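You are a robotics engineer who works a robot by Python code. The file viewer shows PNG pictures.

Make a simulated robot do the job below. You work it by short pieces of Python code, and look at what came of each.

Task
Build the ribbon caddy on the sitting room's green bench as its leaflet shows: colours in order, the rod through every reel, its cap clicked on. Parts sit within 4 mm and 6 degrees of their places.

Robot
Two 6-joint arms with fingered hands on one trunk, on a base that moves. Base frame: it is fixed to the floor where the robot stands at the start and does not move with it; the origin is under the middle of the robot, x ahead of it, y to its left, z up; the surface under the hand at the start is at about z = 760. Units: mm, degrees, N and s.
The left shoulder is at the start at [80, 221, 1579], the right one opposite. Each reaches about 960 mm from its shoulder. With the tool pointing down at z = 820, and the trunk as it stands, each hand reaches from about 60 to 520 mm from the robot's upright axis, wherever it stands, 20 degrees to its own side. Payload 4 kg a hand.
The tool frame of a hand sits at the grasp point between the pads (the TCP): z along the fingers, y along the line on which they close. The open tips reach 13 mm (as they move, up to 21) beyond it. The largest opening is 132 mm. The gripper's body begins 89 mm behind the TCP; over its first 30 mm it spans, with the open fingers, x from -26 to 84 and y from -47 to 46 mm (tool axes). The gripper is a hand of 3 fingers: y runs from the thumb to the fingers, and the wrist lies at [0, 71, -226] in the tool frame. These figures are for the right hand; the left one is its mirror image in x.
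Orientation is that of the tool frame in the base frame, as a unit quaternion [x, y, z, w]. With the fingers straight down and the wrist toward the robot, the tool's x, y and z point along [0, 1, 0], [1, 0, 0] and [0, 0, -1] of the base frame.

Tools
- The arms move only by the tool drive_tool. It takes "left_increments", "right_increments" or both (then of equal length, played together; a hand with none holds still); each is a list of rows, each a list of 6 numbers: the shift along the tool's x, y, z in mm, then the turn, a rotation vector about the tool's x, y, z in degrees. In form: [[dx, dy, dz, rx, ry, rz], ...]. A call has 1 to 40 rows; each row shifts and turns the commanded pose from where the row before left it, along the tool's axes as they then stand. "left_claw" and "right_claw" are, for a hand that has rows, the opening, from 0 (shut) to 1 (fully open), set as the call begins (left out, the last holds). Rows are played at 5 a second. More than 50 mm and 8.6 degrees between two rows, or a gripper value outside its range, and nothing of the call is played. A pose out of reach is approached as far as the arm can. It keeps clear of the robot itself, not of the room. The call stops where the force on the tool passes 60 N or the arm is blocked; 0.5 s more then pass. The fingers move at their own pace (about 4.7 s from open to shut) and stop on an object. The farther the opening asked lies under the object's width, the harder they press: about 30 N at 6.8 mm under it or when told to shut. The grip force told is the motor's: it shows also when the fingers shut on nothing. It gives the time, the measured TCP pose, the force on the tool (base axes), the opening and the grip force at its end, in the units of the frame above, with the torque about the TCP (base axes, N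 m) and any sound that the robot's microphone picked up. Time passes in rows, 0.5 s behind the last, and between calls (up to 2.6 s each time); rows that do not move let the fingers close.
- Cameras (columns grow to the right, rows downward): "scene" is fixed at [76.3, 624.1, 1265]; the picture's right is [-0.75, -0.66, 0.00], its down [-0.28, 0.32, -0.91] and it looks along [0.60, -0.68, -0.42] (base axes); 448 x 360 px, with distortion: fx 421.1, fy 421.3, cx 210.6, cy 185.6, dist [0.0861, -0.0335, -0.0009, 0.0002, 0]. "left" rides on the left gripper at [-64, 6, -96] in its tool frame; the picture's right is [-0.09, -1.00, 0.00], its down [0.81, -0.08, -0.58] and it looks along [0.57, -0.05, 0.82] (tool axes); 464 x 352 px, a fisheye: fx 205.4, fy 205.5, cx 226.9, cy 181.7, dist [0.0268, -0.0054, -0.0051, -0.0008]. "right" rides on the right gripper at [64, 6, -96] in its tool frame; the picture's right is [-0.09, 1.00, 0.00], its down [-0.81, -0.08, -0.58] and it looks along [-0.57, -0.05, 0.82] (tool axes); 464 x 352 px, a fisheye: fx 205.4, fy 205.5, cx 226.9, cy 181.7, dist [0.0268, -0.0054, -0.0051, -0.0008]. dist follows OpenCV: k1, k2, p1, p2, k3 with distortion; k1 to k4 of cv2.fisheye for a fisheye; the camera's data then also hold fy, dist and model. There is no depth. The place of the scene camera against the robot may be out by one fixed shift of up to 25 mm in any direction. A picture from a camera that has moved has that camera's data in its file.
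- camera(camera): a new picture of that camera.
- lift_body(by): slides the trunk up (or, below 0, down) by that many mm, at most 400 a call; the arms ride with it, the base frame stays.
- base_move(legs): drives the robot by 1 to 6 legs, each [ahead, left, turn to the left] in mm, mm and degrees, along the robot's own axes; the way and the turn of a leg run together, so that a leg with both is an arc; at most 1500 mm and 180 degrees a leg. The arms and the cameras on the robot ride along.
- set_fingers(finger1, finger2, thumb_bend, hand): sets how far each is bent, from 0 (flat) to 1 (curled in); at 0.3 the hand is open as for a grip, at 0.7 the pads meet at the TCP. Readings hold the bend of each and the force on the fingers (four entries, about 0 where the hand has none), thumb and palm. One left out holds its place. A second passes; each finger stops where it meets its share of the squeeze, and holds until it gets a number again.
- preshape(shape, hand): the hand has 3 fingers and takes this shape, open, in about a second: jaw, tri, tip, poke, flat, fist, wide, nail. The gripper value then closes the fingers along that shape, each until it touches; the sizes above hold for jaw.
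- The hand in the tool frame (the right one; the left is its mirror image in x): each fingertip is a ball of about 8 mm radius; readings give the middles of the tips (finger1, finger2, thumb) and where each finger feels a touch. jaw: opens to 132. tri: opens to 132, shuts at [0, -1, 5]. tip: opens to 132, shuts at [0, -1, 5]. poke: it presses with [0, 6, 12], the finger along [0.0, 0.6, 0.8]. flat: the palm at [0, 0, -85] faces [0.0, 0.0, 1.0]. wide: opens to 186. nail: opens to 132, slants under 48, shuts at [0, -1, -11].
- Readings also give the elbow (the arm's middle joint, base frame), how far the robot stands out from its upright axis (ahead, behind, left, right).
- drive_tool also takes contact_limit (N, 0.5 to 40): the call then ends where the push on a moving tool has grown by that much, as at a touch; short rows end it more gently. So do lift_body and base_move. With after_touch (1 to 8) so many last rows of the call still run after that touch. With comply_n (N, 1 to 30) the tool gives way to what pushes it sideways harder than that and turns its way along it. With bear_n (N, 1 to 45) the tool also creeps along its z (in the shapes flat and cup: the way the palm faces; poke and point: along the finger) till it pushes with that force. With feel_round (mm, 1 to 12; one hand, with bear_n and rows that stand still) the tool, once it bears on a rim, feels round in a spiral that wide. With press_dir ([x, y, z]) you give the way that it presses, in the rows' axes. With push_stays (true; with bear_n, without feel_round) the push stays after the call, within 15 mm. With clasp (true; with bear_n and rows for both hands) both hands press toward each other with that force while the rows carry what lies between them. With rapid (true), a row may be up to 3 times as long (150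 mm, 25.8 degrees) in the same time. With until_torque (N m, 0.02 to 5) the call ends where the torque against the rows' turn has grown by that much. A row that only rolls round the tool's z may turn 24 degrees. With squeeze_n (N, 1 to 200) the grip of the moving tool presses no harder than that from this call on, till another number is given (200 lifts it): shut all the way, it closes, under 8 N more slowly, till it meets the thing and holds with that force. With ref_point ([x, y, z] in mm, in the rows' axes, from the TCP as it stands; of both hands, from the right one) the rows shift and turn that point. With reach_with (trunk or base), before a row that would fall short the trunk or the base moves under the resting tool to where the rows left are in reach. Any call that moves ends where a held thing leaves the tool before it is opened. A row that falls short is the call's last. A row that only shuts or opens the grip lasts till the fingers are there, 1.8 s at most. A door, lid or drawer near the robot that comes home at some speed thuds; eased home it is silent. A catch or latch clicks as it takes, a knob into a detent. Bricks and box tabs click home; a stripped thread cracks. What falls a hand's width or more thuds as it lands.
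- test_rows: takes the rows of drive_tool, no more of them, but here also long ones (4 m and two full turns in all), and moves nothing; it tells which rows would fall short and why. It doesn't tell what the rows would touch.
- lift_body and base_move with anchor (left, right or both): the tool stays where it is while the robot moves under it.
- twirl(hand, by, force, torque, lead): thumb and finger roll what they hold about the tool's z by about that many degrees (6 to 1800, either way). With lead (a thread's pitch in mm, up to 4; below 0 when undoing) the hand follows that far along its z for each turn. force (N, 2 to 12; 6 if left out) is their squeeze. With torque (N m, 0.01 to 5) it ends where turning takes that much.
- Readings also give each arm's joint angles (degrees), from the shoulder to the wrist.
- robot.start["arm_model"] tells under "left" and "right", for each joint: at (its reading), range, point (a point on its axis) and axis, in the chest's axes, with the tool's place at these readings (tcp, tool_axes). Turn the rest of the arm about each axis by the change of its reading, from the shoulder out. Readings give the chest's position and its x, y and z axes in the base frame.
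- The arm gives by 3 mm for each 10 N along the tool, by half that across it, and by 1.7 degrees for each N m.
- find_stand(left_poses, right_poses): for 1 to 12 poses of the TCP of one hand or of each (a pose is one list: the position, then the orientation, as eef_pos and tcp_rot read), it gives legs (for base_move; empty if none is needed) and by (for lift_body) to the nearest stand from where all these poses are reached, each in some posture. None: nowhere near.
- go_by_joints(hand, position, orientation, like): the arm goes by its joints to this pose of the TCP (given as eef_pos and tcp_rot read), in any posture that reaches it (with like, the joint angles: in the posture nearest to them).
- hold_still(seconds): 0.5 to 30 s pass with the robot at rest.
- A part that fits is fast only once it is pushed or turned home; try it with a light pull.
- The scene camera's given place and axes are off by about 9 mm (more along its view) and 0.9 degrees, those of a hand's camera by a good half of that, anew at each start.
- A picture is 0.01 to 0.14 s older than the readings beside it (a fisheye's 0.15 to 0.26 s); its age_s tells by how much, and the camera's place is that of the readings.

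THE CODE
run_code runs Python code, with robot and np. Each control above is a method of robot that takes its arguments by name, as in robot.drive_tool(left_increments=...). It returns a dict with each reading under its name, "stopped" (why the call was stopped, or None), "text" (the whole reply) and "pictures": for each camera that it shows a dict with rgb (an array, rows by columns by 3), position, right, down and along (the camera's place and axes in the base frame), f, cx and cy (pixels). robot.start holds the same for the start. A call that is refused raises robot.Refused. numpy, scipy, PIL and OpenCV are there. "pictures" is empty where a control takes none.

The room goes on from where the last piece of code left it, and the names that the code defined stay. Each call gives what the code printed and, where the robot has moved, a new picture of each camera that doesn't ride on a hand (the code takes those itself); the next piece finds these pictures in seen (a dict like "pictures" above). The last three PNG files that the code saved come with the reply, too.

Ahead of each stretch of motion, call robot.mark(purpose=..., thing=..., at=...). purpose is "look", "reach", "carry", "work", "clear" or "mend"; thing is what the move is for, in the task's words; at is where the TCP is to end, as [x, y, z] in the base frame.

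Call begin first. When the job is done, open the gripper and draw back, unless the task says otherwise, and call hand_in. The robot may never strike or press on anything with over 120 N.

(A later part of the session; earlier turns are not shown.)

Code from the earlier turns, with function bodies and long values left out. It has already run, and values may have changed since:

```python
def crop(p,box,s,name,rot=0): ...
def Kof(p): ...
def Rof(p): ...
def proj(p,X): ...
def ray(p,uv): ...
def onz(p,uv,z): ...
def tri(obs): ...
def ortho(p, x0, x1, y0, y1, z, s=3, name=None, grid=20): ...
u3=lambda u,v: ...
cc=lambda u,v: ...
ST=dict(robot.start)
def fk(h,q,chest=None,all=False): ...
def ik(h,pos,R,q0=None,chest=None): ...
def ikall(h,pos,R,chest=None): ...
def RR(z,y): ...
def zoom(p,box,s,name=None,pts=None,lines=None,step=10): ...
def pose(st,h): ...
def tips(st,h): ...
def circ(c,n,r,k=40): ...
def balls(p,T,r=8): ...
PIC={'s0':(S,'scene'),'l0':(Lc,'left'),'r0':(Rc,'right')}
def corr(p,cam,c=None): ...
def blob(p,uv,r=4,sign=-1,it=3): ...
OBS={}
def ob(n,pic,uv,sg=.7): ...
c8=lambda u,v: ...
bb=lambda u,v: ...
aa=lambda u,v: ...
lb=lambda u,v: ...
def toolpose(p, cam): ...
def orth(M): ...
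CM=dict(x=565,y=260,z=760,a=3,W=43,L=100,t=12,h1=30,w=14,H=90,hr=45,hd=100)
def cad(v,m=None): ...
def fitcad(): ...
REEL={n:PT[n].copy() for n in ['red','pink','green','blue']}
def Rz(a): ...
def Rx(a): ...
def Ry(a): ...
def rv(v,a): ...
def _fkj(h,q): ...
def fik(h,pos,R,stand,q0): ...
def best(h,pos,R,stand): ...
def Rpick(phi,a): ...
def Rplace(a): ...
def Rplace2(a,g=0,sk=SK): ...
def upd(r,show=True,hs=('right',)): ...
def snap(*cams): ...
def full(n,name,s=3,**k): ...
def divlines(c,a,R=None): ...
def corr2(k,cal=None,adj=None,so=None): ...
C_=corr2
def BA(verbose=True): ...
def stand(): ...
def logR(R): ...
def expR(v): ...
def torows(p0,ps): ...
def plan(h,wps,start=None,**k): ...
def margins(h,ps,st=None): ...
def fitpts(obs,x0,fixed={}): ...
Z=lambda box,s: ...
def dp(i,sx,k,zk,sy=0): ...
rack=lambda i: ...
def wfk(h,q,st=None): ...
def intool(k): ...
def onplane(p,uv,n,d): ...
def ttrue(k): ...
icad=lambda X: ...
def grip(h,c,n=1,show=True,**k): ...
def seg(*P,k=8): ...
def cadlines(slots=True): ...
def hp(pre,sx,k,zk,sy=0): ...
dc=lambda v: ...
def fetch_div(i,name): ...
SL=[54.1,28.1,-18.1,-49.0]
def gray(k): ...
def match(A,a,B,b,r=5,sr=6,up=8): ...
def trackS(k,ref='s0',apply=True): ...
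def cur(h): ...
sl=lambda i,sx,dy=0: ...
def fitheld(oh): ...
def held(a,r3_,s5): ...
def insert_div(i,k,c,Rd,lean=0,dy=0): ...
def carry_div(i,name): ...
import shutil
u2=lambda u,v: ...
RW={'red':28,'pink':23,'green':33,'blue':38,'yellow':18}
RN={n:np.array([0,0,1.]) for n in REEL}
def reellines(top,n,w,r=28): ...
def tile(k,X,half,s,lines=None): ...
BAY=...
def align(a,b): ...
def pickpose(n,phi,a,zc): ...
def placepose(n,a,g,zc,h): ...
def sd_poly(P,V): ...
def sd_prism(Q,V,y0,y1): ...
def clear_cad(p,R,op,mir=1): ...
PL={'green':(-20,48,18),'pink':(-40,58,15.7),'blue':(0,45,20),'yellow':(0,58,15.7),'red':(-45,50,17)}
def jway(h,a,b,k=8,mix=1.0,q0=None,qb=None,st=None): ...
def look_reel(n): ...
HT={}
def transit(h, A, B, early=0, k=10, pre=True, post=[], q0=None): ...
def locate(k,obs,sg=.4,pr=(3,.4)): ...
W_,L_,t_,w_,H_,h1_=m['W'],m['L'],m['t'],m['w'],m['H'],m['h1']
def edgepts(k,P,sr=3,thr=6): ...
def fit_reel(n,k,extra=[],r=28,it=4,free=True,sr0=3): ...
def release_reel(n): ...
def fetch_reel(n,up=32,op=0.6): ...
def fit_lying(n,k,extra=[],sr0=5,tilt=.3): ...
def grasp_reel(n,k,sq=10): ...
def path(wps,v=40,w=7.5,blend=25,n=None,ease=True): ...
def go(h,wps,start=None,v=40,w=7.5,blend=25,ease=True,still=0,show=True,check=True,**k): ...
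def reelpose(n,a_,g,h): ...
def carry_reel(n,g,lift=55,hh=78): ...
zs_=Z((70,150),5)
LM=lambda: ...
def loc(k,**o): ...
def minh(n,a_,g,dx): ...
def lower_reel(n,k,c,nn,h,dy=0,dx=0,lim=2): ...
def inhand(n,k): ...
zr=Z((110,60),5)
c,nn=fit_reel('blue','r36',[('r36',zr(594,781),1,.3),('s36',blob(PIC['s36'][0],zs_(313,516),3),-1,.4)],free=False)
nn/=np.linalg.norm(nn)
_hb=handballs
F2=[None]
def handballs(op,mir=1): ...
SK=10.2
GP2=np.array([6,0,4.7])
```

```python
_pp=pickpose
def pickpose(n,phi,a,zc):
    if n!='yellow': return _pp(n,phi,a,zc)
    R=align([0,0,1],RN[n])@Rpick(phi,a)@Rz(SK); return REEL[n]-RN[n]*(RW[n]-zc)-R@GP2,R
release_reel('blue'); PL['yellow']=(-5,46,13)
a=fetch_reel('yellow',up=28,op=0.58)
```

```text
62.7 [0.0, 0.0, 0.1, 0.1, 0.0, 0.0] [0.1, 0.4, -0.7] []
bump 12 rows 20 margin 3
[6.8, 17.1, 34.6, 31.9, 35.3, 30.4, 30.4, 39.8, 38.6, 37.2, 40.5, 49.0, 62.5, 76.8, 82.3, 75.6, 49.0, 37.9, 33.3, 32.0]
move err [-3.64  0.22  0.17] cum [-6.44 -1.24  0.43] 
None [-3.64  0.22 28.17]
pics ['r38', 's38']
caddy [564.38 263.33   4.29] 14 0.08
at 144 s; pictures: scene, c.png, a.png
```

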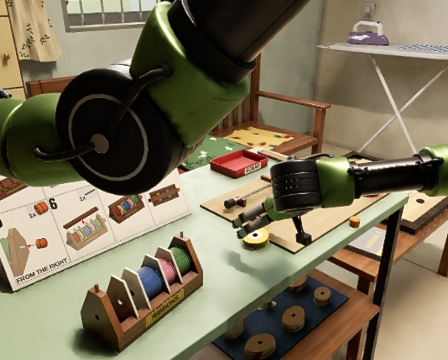

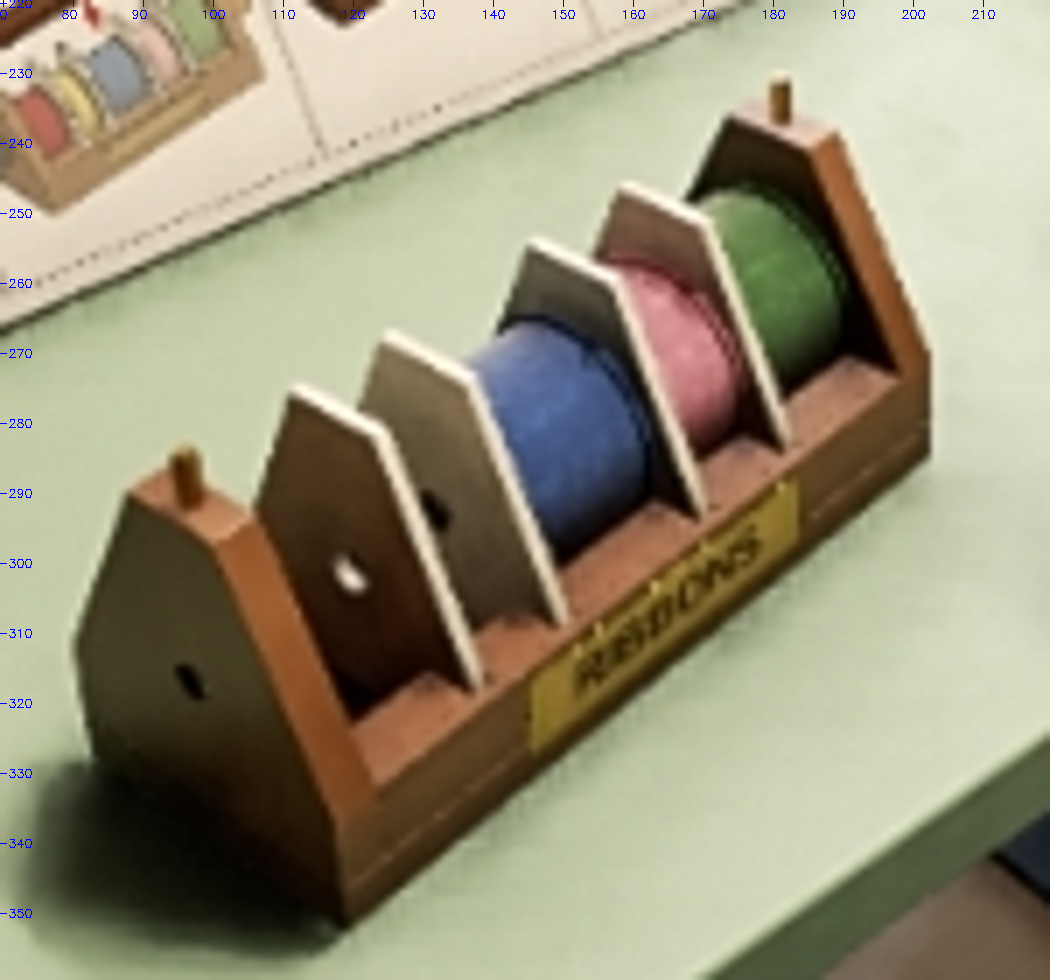

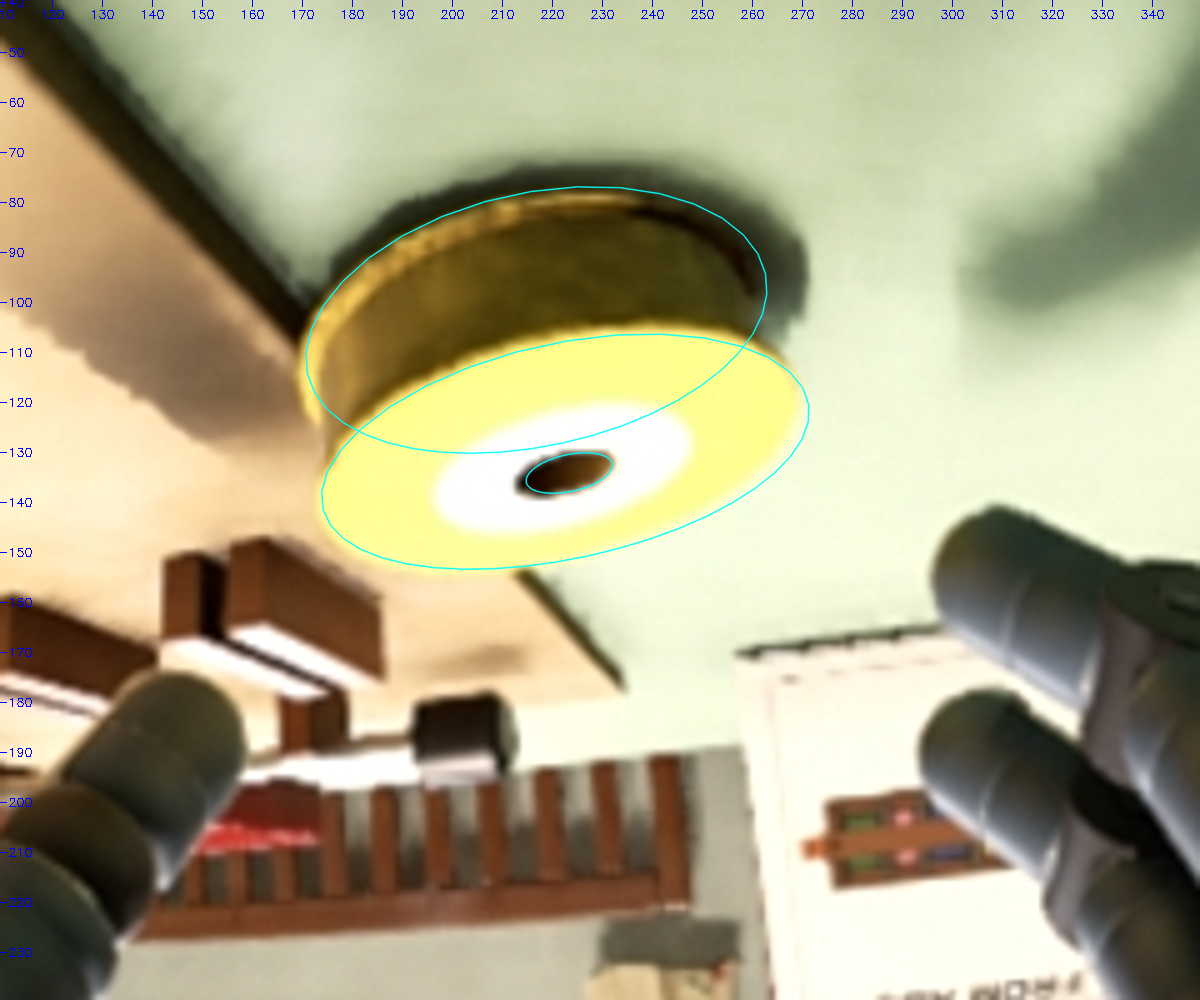

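```python
zr=Z((110,40),5)
t,nn,w=fit_lying('yellow','r38',[zr(565,474)],tilt=3,sr0=3); print(t,nn,w); REEL['yellow']=t; RN['yellow']=nn
gp,gR=pickpose('yellow',*PL['yellow']); print('tips z',(np.array([[12,40,5],[0,-40,4]])@gR.T+gp))
go('right',[(gp+[-2.5,0,0],gR)],start=ttrue('r38'),v=10,right_claw=0.51,squeeze_n=16,show=False); print(cur('right')[0]-gp,ST['right_wrist_force'],ST['right_finger forces'],ST['right_bend'],ST['right_fingertips'])
a=snap('right'); t2,n2,w2=fit_lying('yellow',a[0],[],tilt=1,sr0=4); p,R=ttrue(a[0]); print(R.T@(t2-5*n2-p),'want',GP2, 'world off',t2-5*n2-(p+R@GP2))
```

```text
fit [ 0.34 -0.92 -0.57  2.42  0.89 16.98] 0.74
[540.03 -14.64 781.01] [0.   0.16 0.99] 16.98004311743212
tips z [[544.58  24.35 770.35]
 [535.17 -55.14 782.09]]
move err [ 1.04 -0.54 -1.43] cum [-5.4  -1.78 -1.01] 
[-1.53 -0.48 -0.67] [0.3, -0.7, -0.5] [0.0, 0.1, 0.0, 0.1, 0.1, 0.1] [0.5, 0.5, 0.5] [[11.8, 41.2, 5.2], [-11.7, 41.7, 5.7], [0.1, -43.3, 3.8]]
pics ['r39']
fit [ 0.73 -0.17  0.39 -0.24  0.2  16.96] 0.69
[3.66 0.78 5.75] want [6.  0.  4.7] world off [2.51 0.29 0.88]
at 145 s; pictures: scene, b.png
```

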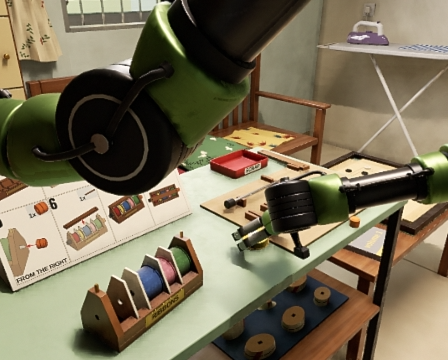

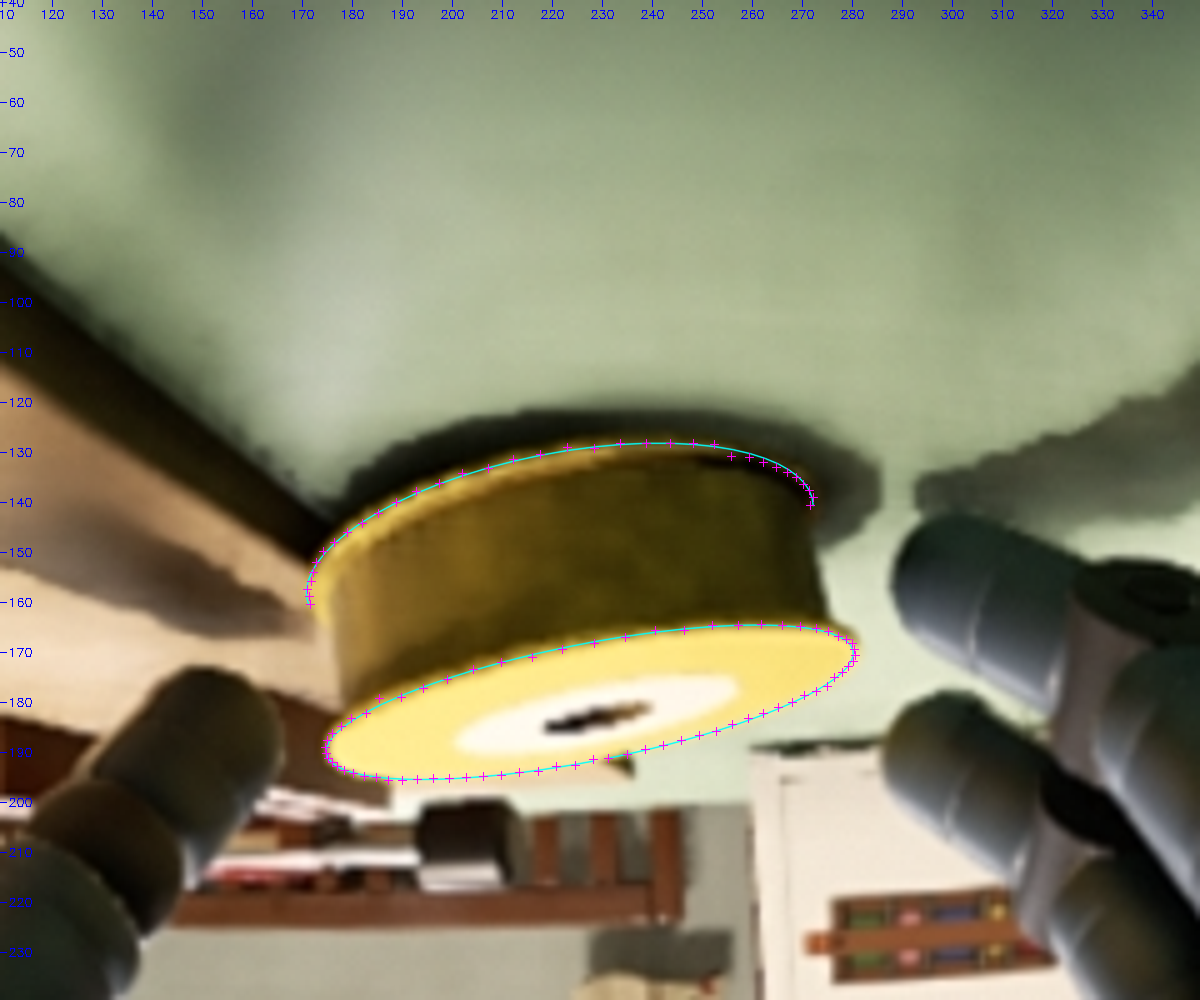

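```python
RW['yellow']=17.3; REEL['yellow']=t2; RN['yellow']=n2
upd(robot.set_fingers(hand='right',finger1=0.60,finger2=0.38,thumb_bend=0.57))
a=snap('right'); p,R=ttrue(a[0]); HT['yellow']=(R.T@(t2-p),R.T@n2); print(HT['yellow']); fit_reel('yellow',a[0],sr0=4); print(HT['yellow']); shutil.copy('b.png','a.png')
if ST['right_finger forces'][0]>3 and ST['right_finger forces'][4]>3:
    p,R=cur('right'); robot.mark(purpose='carry',thing='yellow reel',at=cad([0,BAY['yellow']-10,55]).tolist())
    go('right',[(p+[0,0,25],R)],v=8,show=False); print(ST['right_finger forces'],ST['right_fingertips'])
    a=snap('right'); fit_reel('yellow',a[0],sr0=4); print(HT['yellow'])
```

```text
clock: 146.5
right_eef_pos: [540.0, -15.5, 783.6]
right_tcp_rot: [0.092, 0.919, -0.055, 0.379]
right_wrist_force: [-0.2, -0.1, 2.3]
right_mean force: [0.03, -0.27, 0.38]
right_ft_torque: [0.04, 0.01, -0.05]
right_grip_width: 53.0
right_grasp_force: 7.5
right_bend: [0.53, 0.38, 0.56]
right_finger forces: [7.4, 0.0, 0.0, 0.1, 7.4, 0.0]
right_fingertips: [[11.8, 36.2, 6.5], [-12.4, 60.1, 4.3], [-0.4, -31.1, 4.3]]
right_touch: [[12.6, 30.6, 6.9], -, [0.4, -24.1, 4.5]]
right_joint angles: [-42.0, -2.5, 0.0, 79.7, -56.1, -95.5, -15.3]
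robot x, y, heading: [62.0, 77.3, 0.0]
chest position: [62.4, 79.6, 1430.3]
pics ['r40']
(array([0.3 , 2.  , 2.47]), array([-0.68,  0.12, -0.73]))
reel [ 0.84 -0.95 -0.18  1.01 -6.   20.46] rms 0.92 centre [ -43.68 -277.93   11.92] axis [0.12 0.14 0.98] bay 41.1
(array([-0.89,  1.38,  4.  ]), array([-0.75,  0.13, -0.65]))
move err [0.   1.99 0.32] cum [-5.39  0.21 -0.68] 
[7.2, 0.0, 0.1, 0.0, 7.1, 0.1] [[12.1, 37.3, 6.9], [-12.4, 60.1, 4.3], [0.1, -28.9, 4.3]]
pics ['r41']
reel [ 3.68  2.6  -1.    1.09 -4.42 23.84] rms 1.43 centre [ -39.25 -273.38   35.26] axis [0.19 0.13 0.97] bay 41.1
(array([-2.85,  4.86,  7.32]), array([-0.8 ,  0.15, -0.59]))
at 148 s; pictures: scene, a.png, b.png
```

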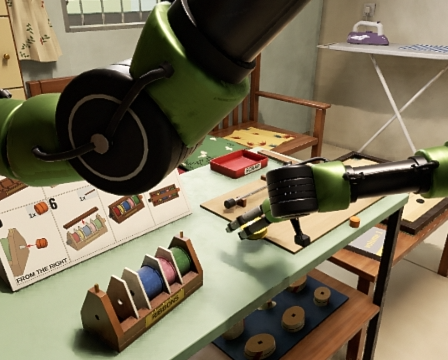

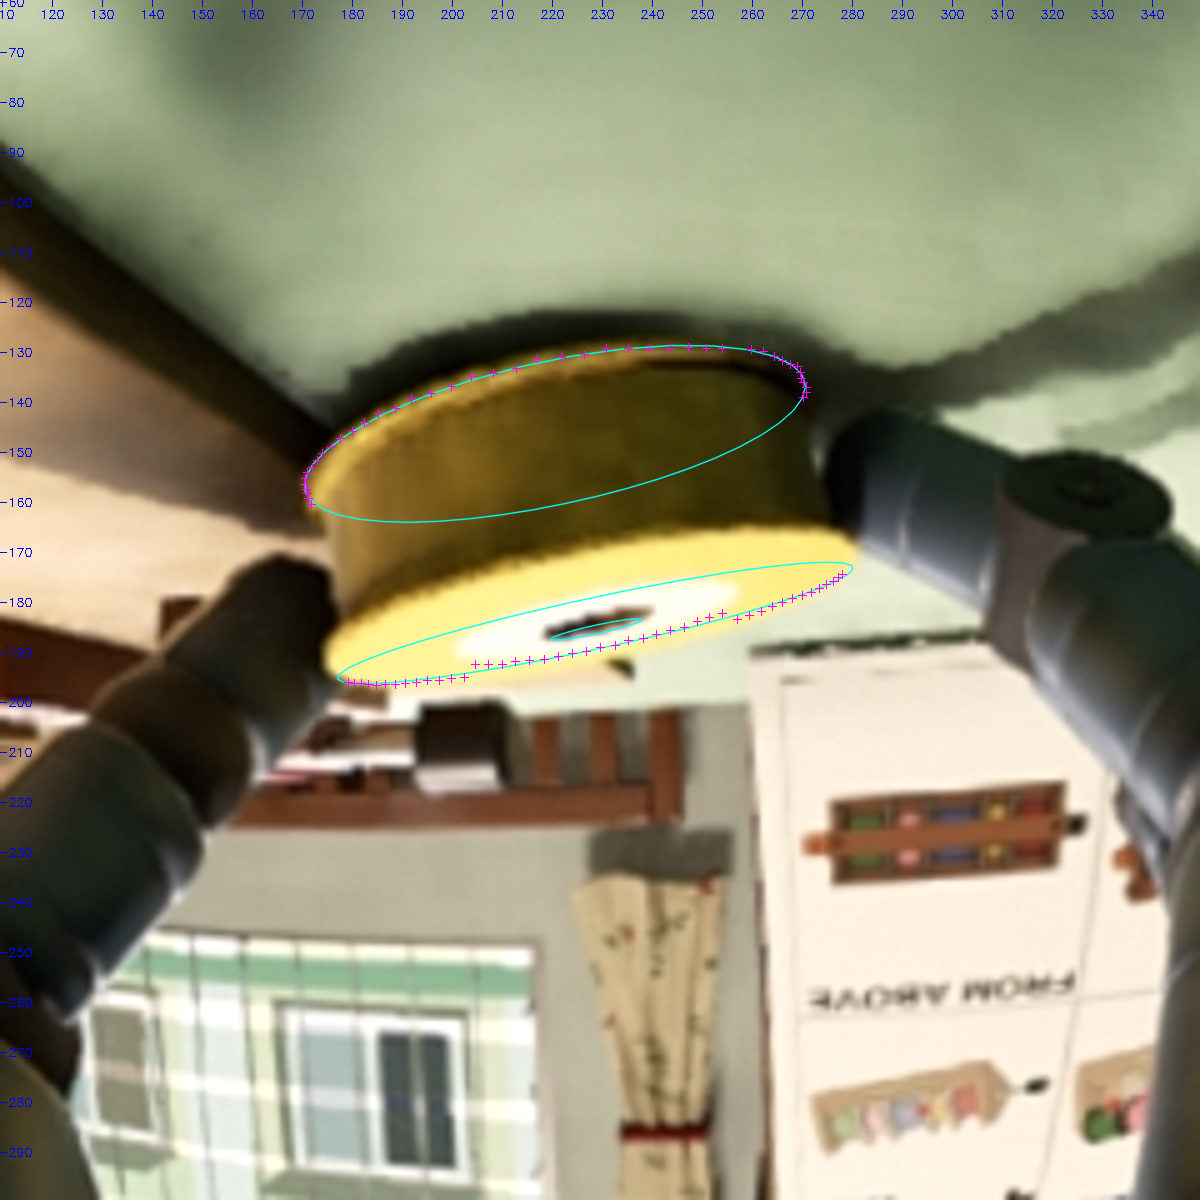

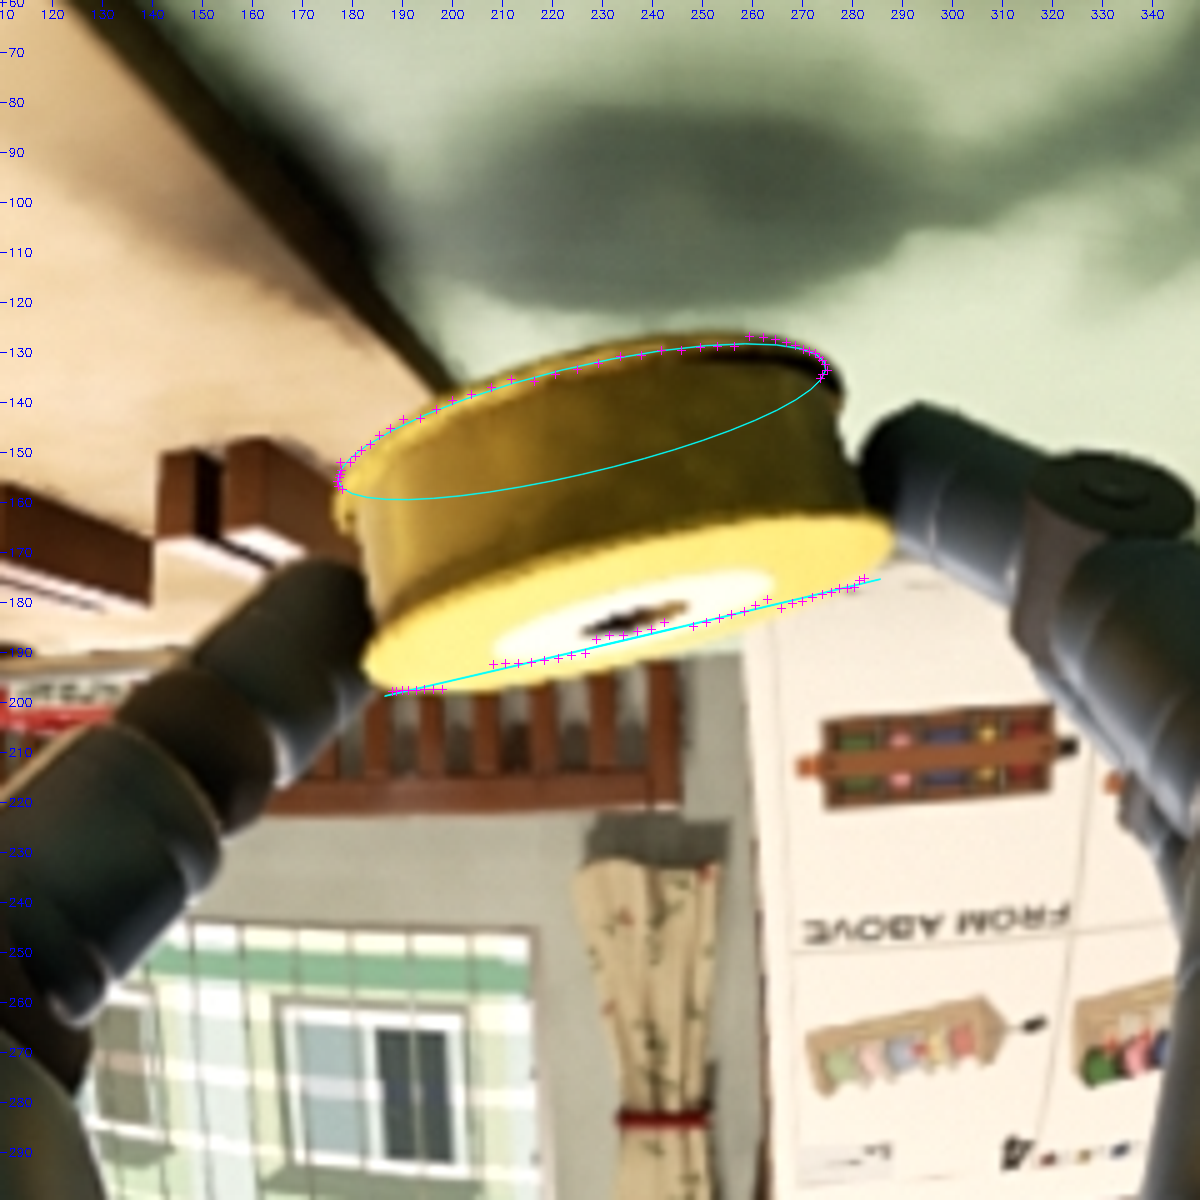

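```python
def fit_hand(n,k,hole,tilt=4):
    p,R=ttrue(k); cam=C_(k); t=p+R@HT[n][0]; r=ray(cam,hole); t=cam['position']+r*((t-cam['position'])@r)
    sv=REEL[n],RN[n]; REEL[n],RN[n]=t,R@HT[n][1]
    t,nn,w=fit_lying(n,k,[hole],tilt=tilt,sr0=2.5); REEL[n],RN[n]=sv
    HT[n]=(R.T@(t-p),R.T@nn); c=t-nn*w/2; print(HT[n],'centre',icad(c),'axis',nn@Rz(CM['a']),'bay',round(BAY[n],1)); return c,nn
zr=Z((110,60),5); HT['yellow']=(np.array([0.3,5,2.5]),np.array([-0.675,0.14,-0.724]))
fit_hand('yellow','r41',zr(636,619))
F2[0]=104
a=carry_reel('yellow',8,35)
```

```text
fit [-2.15  0.03  0.22  1.17  0.26 17.25] 0.79
(array([0.88, 5.56, 0.32]), array([-0.67,  0.16, -0.73])) centre [ -44.78 -271.06   37.53] axis [0.02 0.2  0.98] bay 41.1
[(4, (-3.5, 'dowel-1')), (8, (-0.8, 'd2')), (12, (0.4, 'd2')), (16, (1.6, 'd2')), (20, (2.9, 'd2')), (24, (4.2, 'd2'))]
bump 4 rows 20 margin 2
29.0 [[-121.0, 127.0], [-101.0, 130.0], [-81.0, 133.0], [-61.0, 135.0], [-41.0, 136.0], [-21.0, 137.0], [-2.0, 138.0], [18.0, 139.0], [31.0, 133.0], [33.0, 123.0], [34.0, 119.0], [34.0, 118.0]]
Traceback (most recent call last):
  File "code71", line 10, in <module>
    a=carry_reel('yellow',8,35)
  File "code60", line 27, in carry_reel
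    assert min(cl)>5 and all(q[2]>135 for q in Q if -120<q[1]<-68)
           ^^^^^^^^^^^^^^^^^^^^^^^^^^^^^^^^^^^^^^^^^^^^^^^^^^^^^^^
AssertionError
at 148 s; pictures: b.png
```

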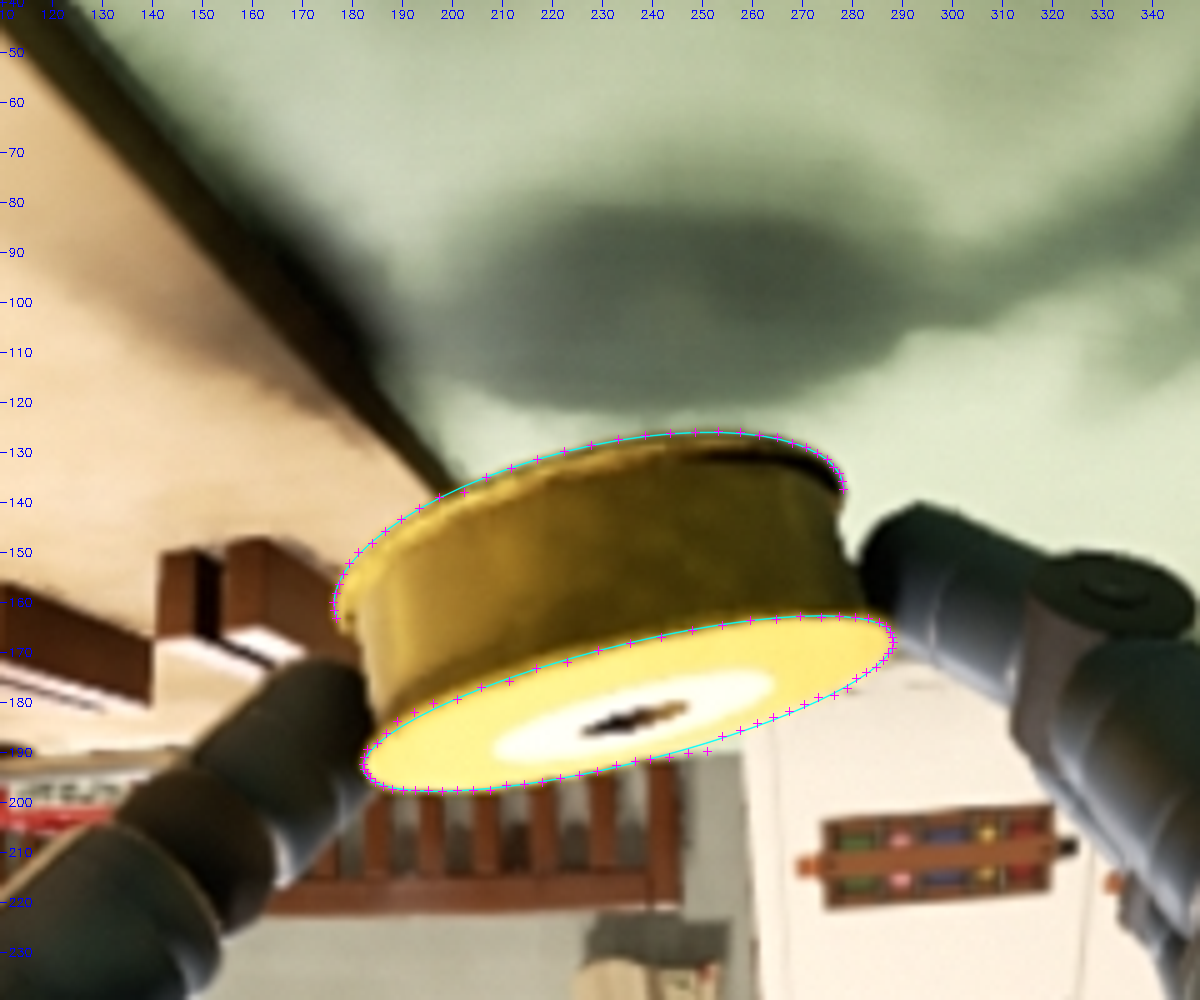

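```python
a=carry_reel('yellow',3,80)
```

```text
[(4, (-4.5, 'dowel-1')), (8, (-1.0, 'd2')), (12, (0.2, 'd2')), (16, (1.4, 'd2')), (20, (2.7, 'd2')), (24, (4.0, 'd2'))]
bump 8 rows 21 margin 4
31.8 [[-113.0, 136.0], [-92.0, 137.0], [-73.0, 137.0], [-54.0, 138.0], [-35.0, 138.0], [-17.0, 138.0], [1.0, 139.0], [18.0, 139.0], [31.0, 134.0], [33.0, 124.0], [34.0, 120.0], [34.0, 118.0]]
move err [ 0.65 -0.84 -1.54] cum [-4.75 -0.63 -2.23] 
[7.2, 0.1, 0.1, 0.0, 7.2, 0.0]
pics ['r42', 's42']
at 153 s; pictures: scene, a.png, c.png
```

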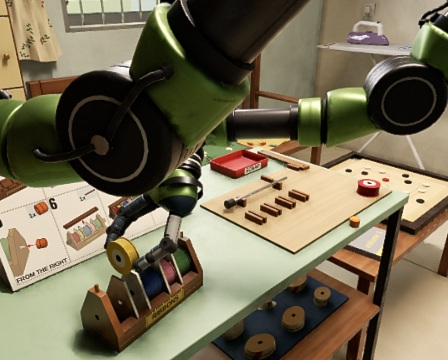

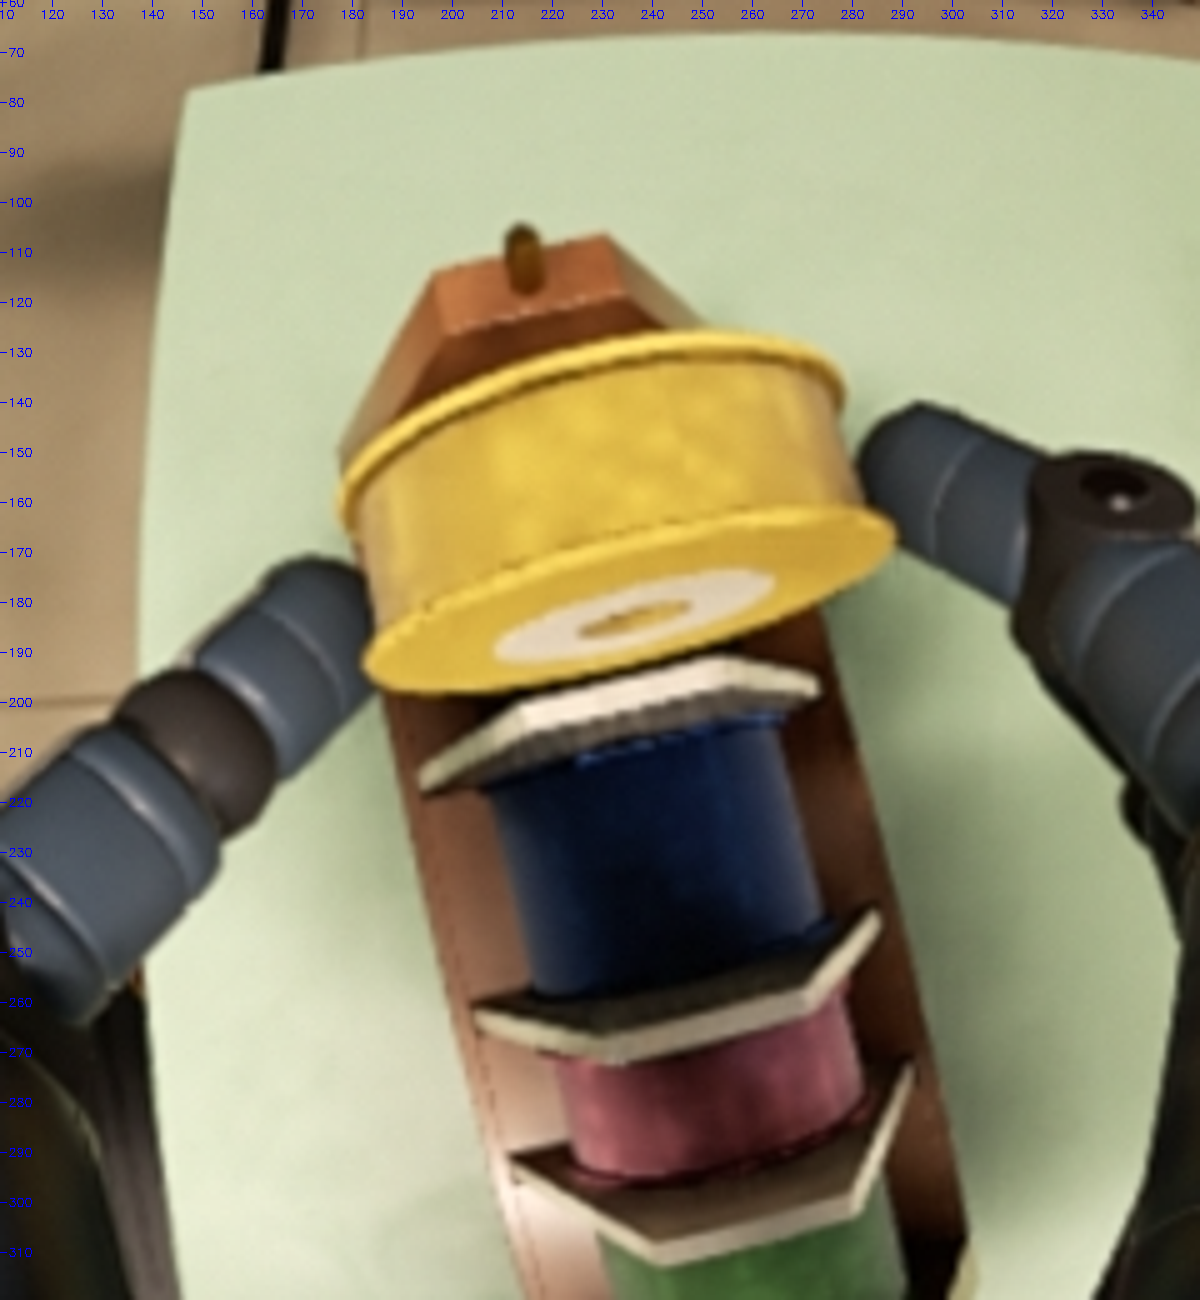

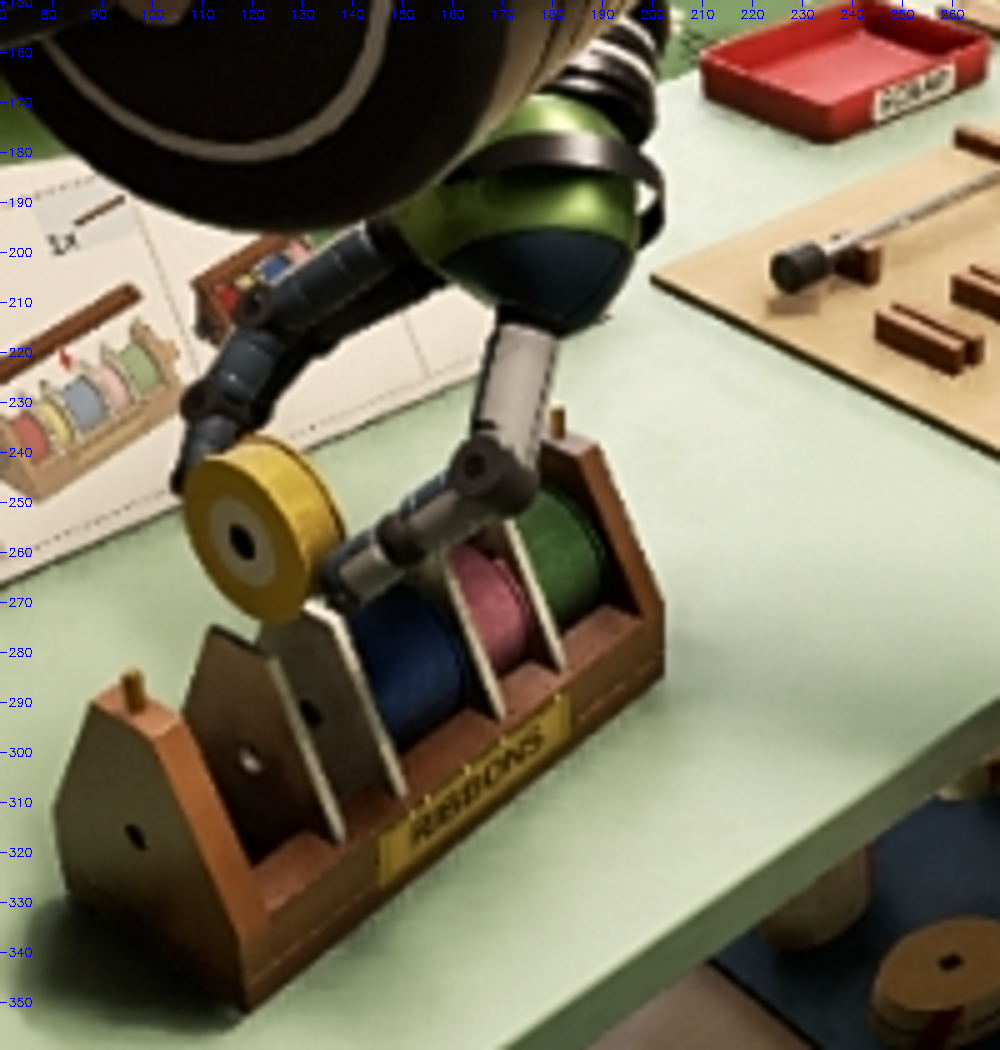

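```python
_LM=LM
def LM():
    d=_LM(); d.update(Ltno=cad([-w_,L_,H_]),Ltfo=cad([w_,L_,H_]))
    for i,y in enumerate(SL): d.update({'n%d'%(i+1):cad([-39.4,y,31]),'f%d'%(i+1):cad([39.4,y,31]),'tn%d'%(i+1):cad([-14.1,y,88]),'tf%d'%(i+1):cad([14.1,y,88])})
    return d
loc('r42',dL=(521,240),Ltno=(433,273),Ltfo=(609,233),Ltni=(443,336),Ltfi=(622,292),n2=(419,783),f2=(819,687),n3=(477,1017),f3=(880,918),n4=(513,1170),f4=(913,1068),Rfi=(968,1235))
c,nn=fit_hand('yellow','r42',zr(634,619))
print('d2 top',icad(onz(C_('r42'),[zr(523,717),zr(720,669)],CM['z']+88)),'d3',icad(onz(C_('r42'),[zr(608,1049),zr(807,997)],CM['z']+88)))
print('scene check',proj(C_('s42'),c-nn*RW['yellow']/2)-blob(PIC['s42'][0],zs_(243,542),3))
```

```text
adj [ 0.5  -2.99 -0.36 -0.02  0.04 -0.03] res [-0.1 -0.2 -0.2 -0.2 -0.7  0.2  0.4 -0.3  0.3  0.6  0.5 -0.1  0.  -0.  -0.3  0.3 -0.3 -0.   0.2 -0.   0.1 -0.  -0.   0.1]
fit [-0.01  0.35 -0.09  0.2   0.92 16.87] 0.78
(array([0.94, 5.75, 0.56]), array([-0.66,  0.16, -0.74])) centre [  0.44  40.05 121.63] axis [ 0.   -1.    0.02] bay 41.1
d2 top [[-14.71  28.47  88.  ]
 [ 12.86  28.59  88.  ]] d3 [[-13.92 -17.73  88.  ]
 [ 13.48 -17.58  88.  ]]
scene check [0.42 0.11]
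at 153 s; pictures: b.png
```

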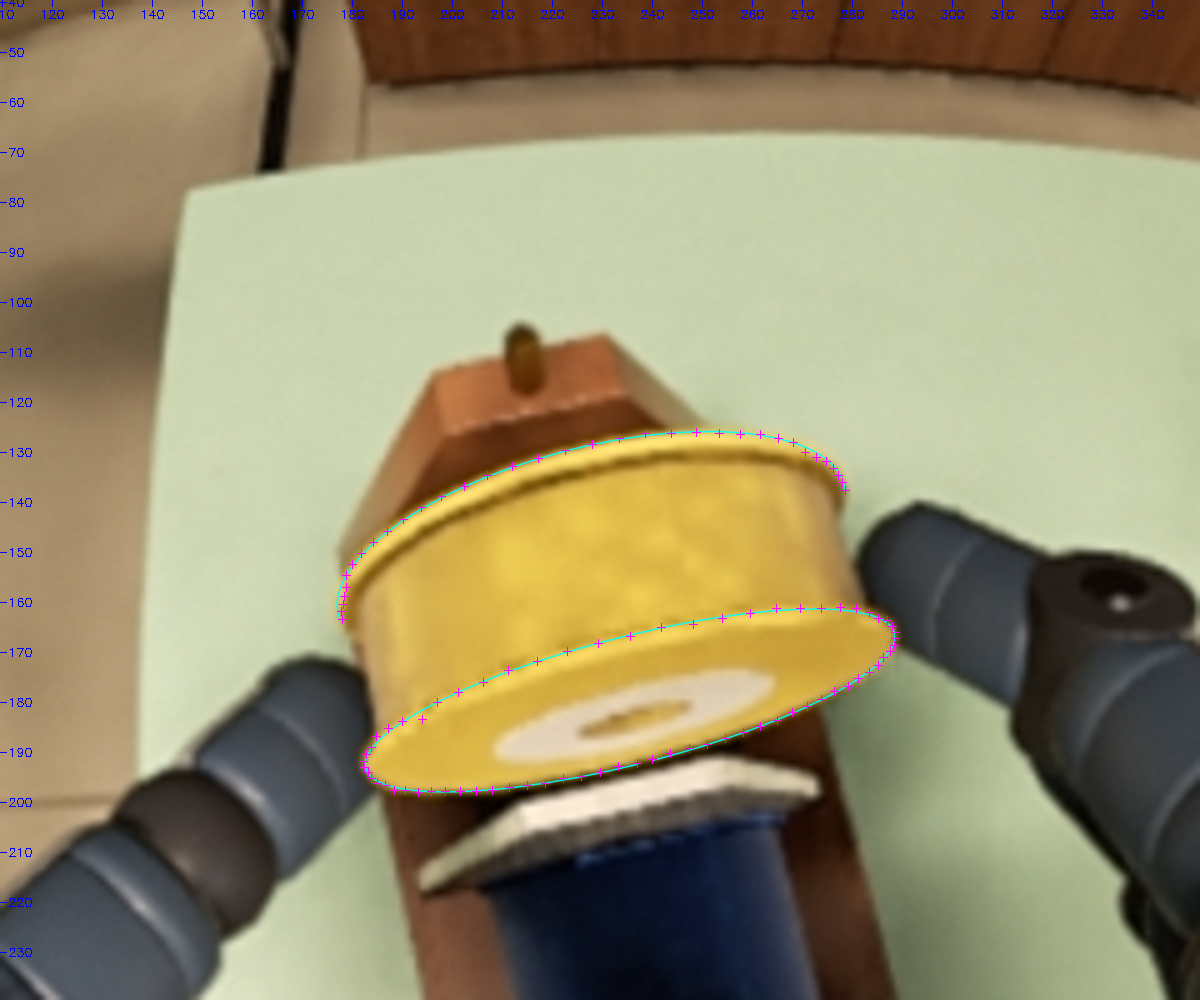

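```python
p,R=ttrue('r42')
print([[ (dx,h) for h in range(30) if clear_cad(cad([dx,BAY['yellow'],44+h])+p-c+R@[0,4.3,0],R,50)[0]>=0][:1] for dx in(-4,-3,-2,-1,0,1)])
a=lower_reel('yellow','r42',c,nn,11,dy=0,dx=-2.5)
```

```text
[[(-4, 14)], [(-3, 11)], [(-2, 9)], [(-1, 8)], [(0, 8)], [(1, 8)]]
move err [-0.67 -0.55 -1.42] cum [-5.41 -1.18 -3.64] 
[-0.2, -0.2, -1.1] [7.3, 0.0, 0.1, 0.1, 7.1, 0.0]
reel centre [-3.23 40.61 53.78]
pics ['r43', 's43']
caddy [564.22 263.27   4.22] 6 0.06
at 156 s; pictures: scene, a.png, c.png
```

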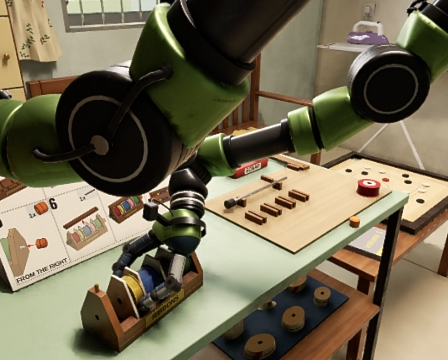

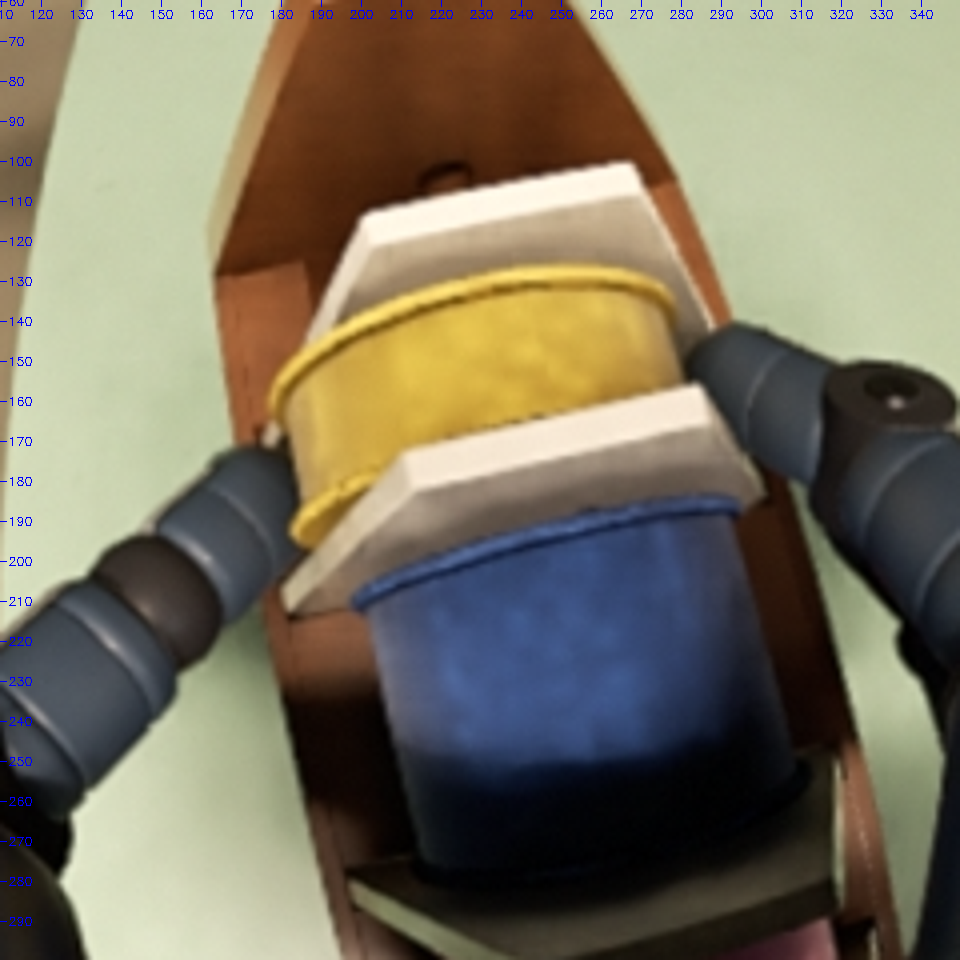

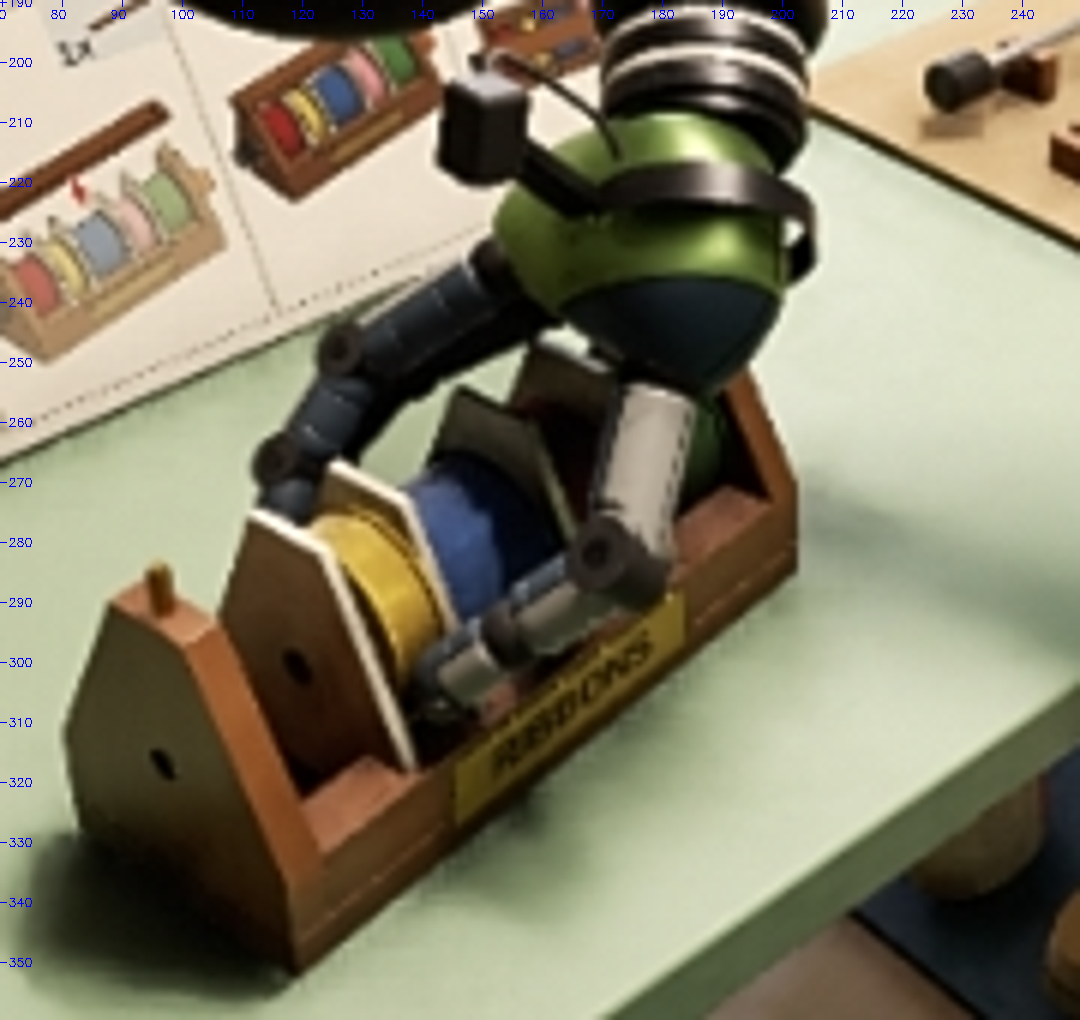

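```python
def pickpose(n,phi,a,zc):
    R=align([0,0,1],RN[n])@Rpick(phi,a)@Rz(SK); return REEL[n]-RN[n]*(RW[n]-zc)-R@GP2,R
p,R=cur('right'); robot.mark(purpose='clear',thing='yellow reel',at=(p+[0,0,60]).tolist())
upd(robot.set_fingers(hand='right',finger1=0.49,thumb_bend=0.53),False); print(ST['right_finger forces'])
PL['red']=(-35,44,15)
a=fetch_reel('red',up=30,op=0.6)
zr=Z((110,40),5)
```

```text
[0.0, 0.0, 0.1, 0.0, 0.1, 0.0]
bump 0 rows 22 margin 12
[2.4, 19.8, 38.4, 41.9, 38.4, 54.1, 85.0, 86.2, 82.4, 79.4, 77.3, 75.9, 75.3, 75.6, 76.5, 78.0, 79.9, 80.6, 59.1, 48.3, 43.9, 42.5]
move err [-4.81  0.72 -1.5 ] cum [-10.22  -0.46  -5.14] 
None [-4.81  0.72 28.5 ]
pics ['r44', 's44']
caddy [564.34 263.31   4.3 ] 14 0.08
at 163 s; pictures: scene, c.png, a.png
```

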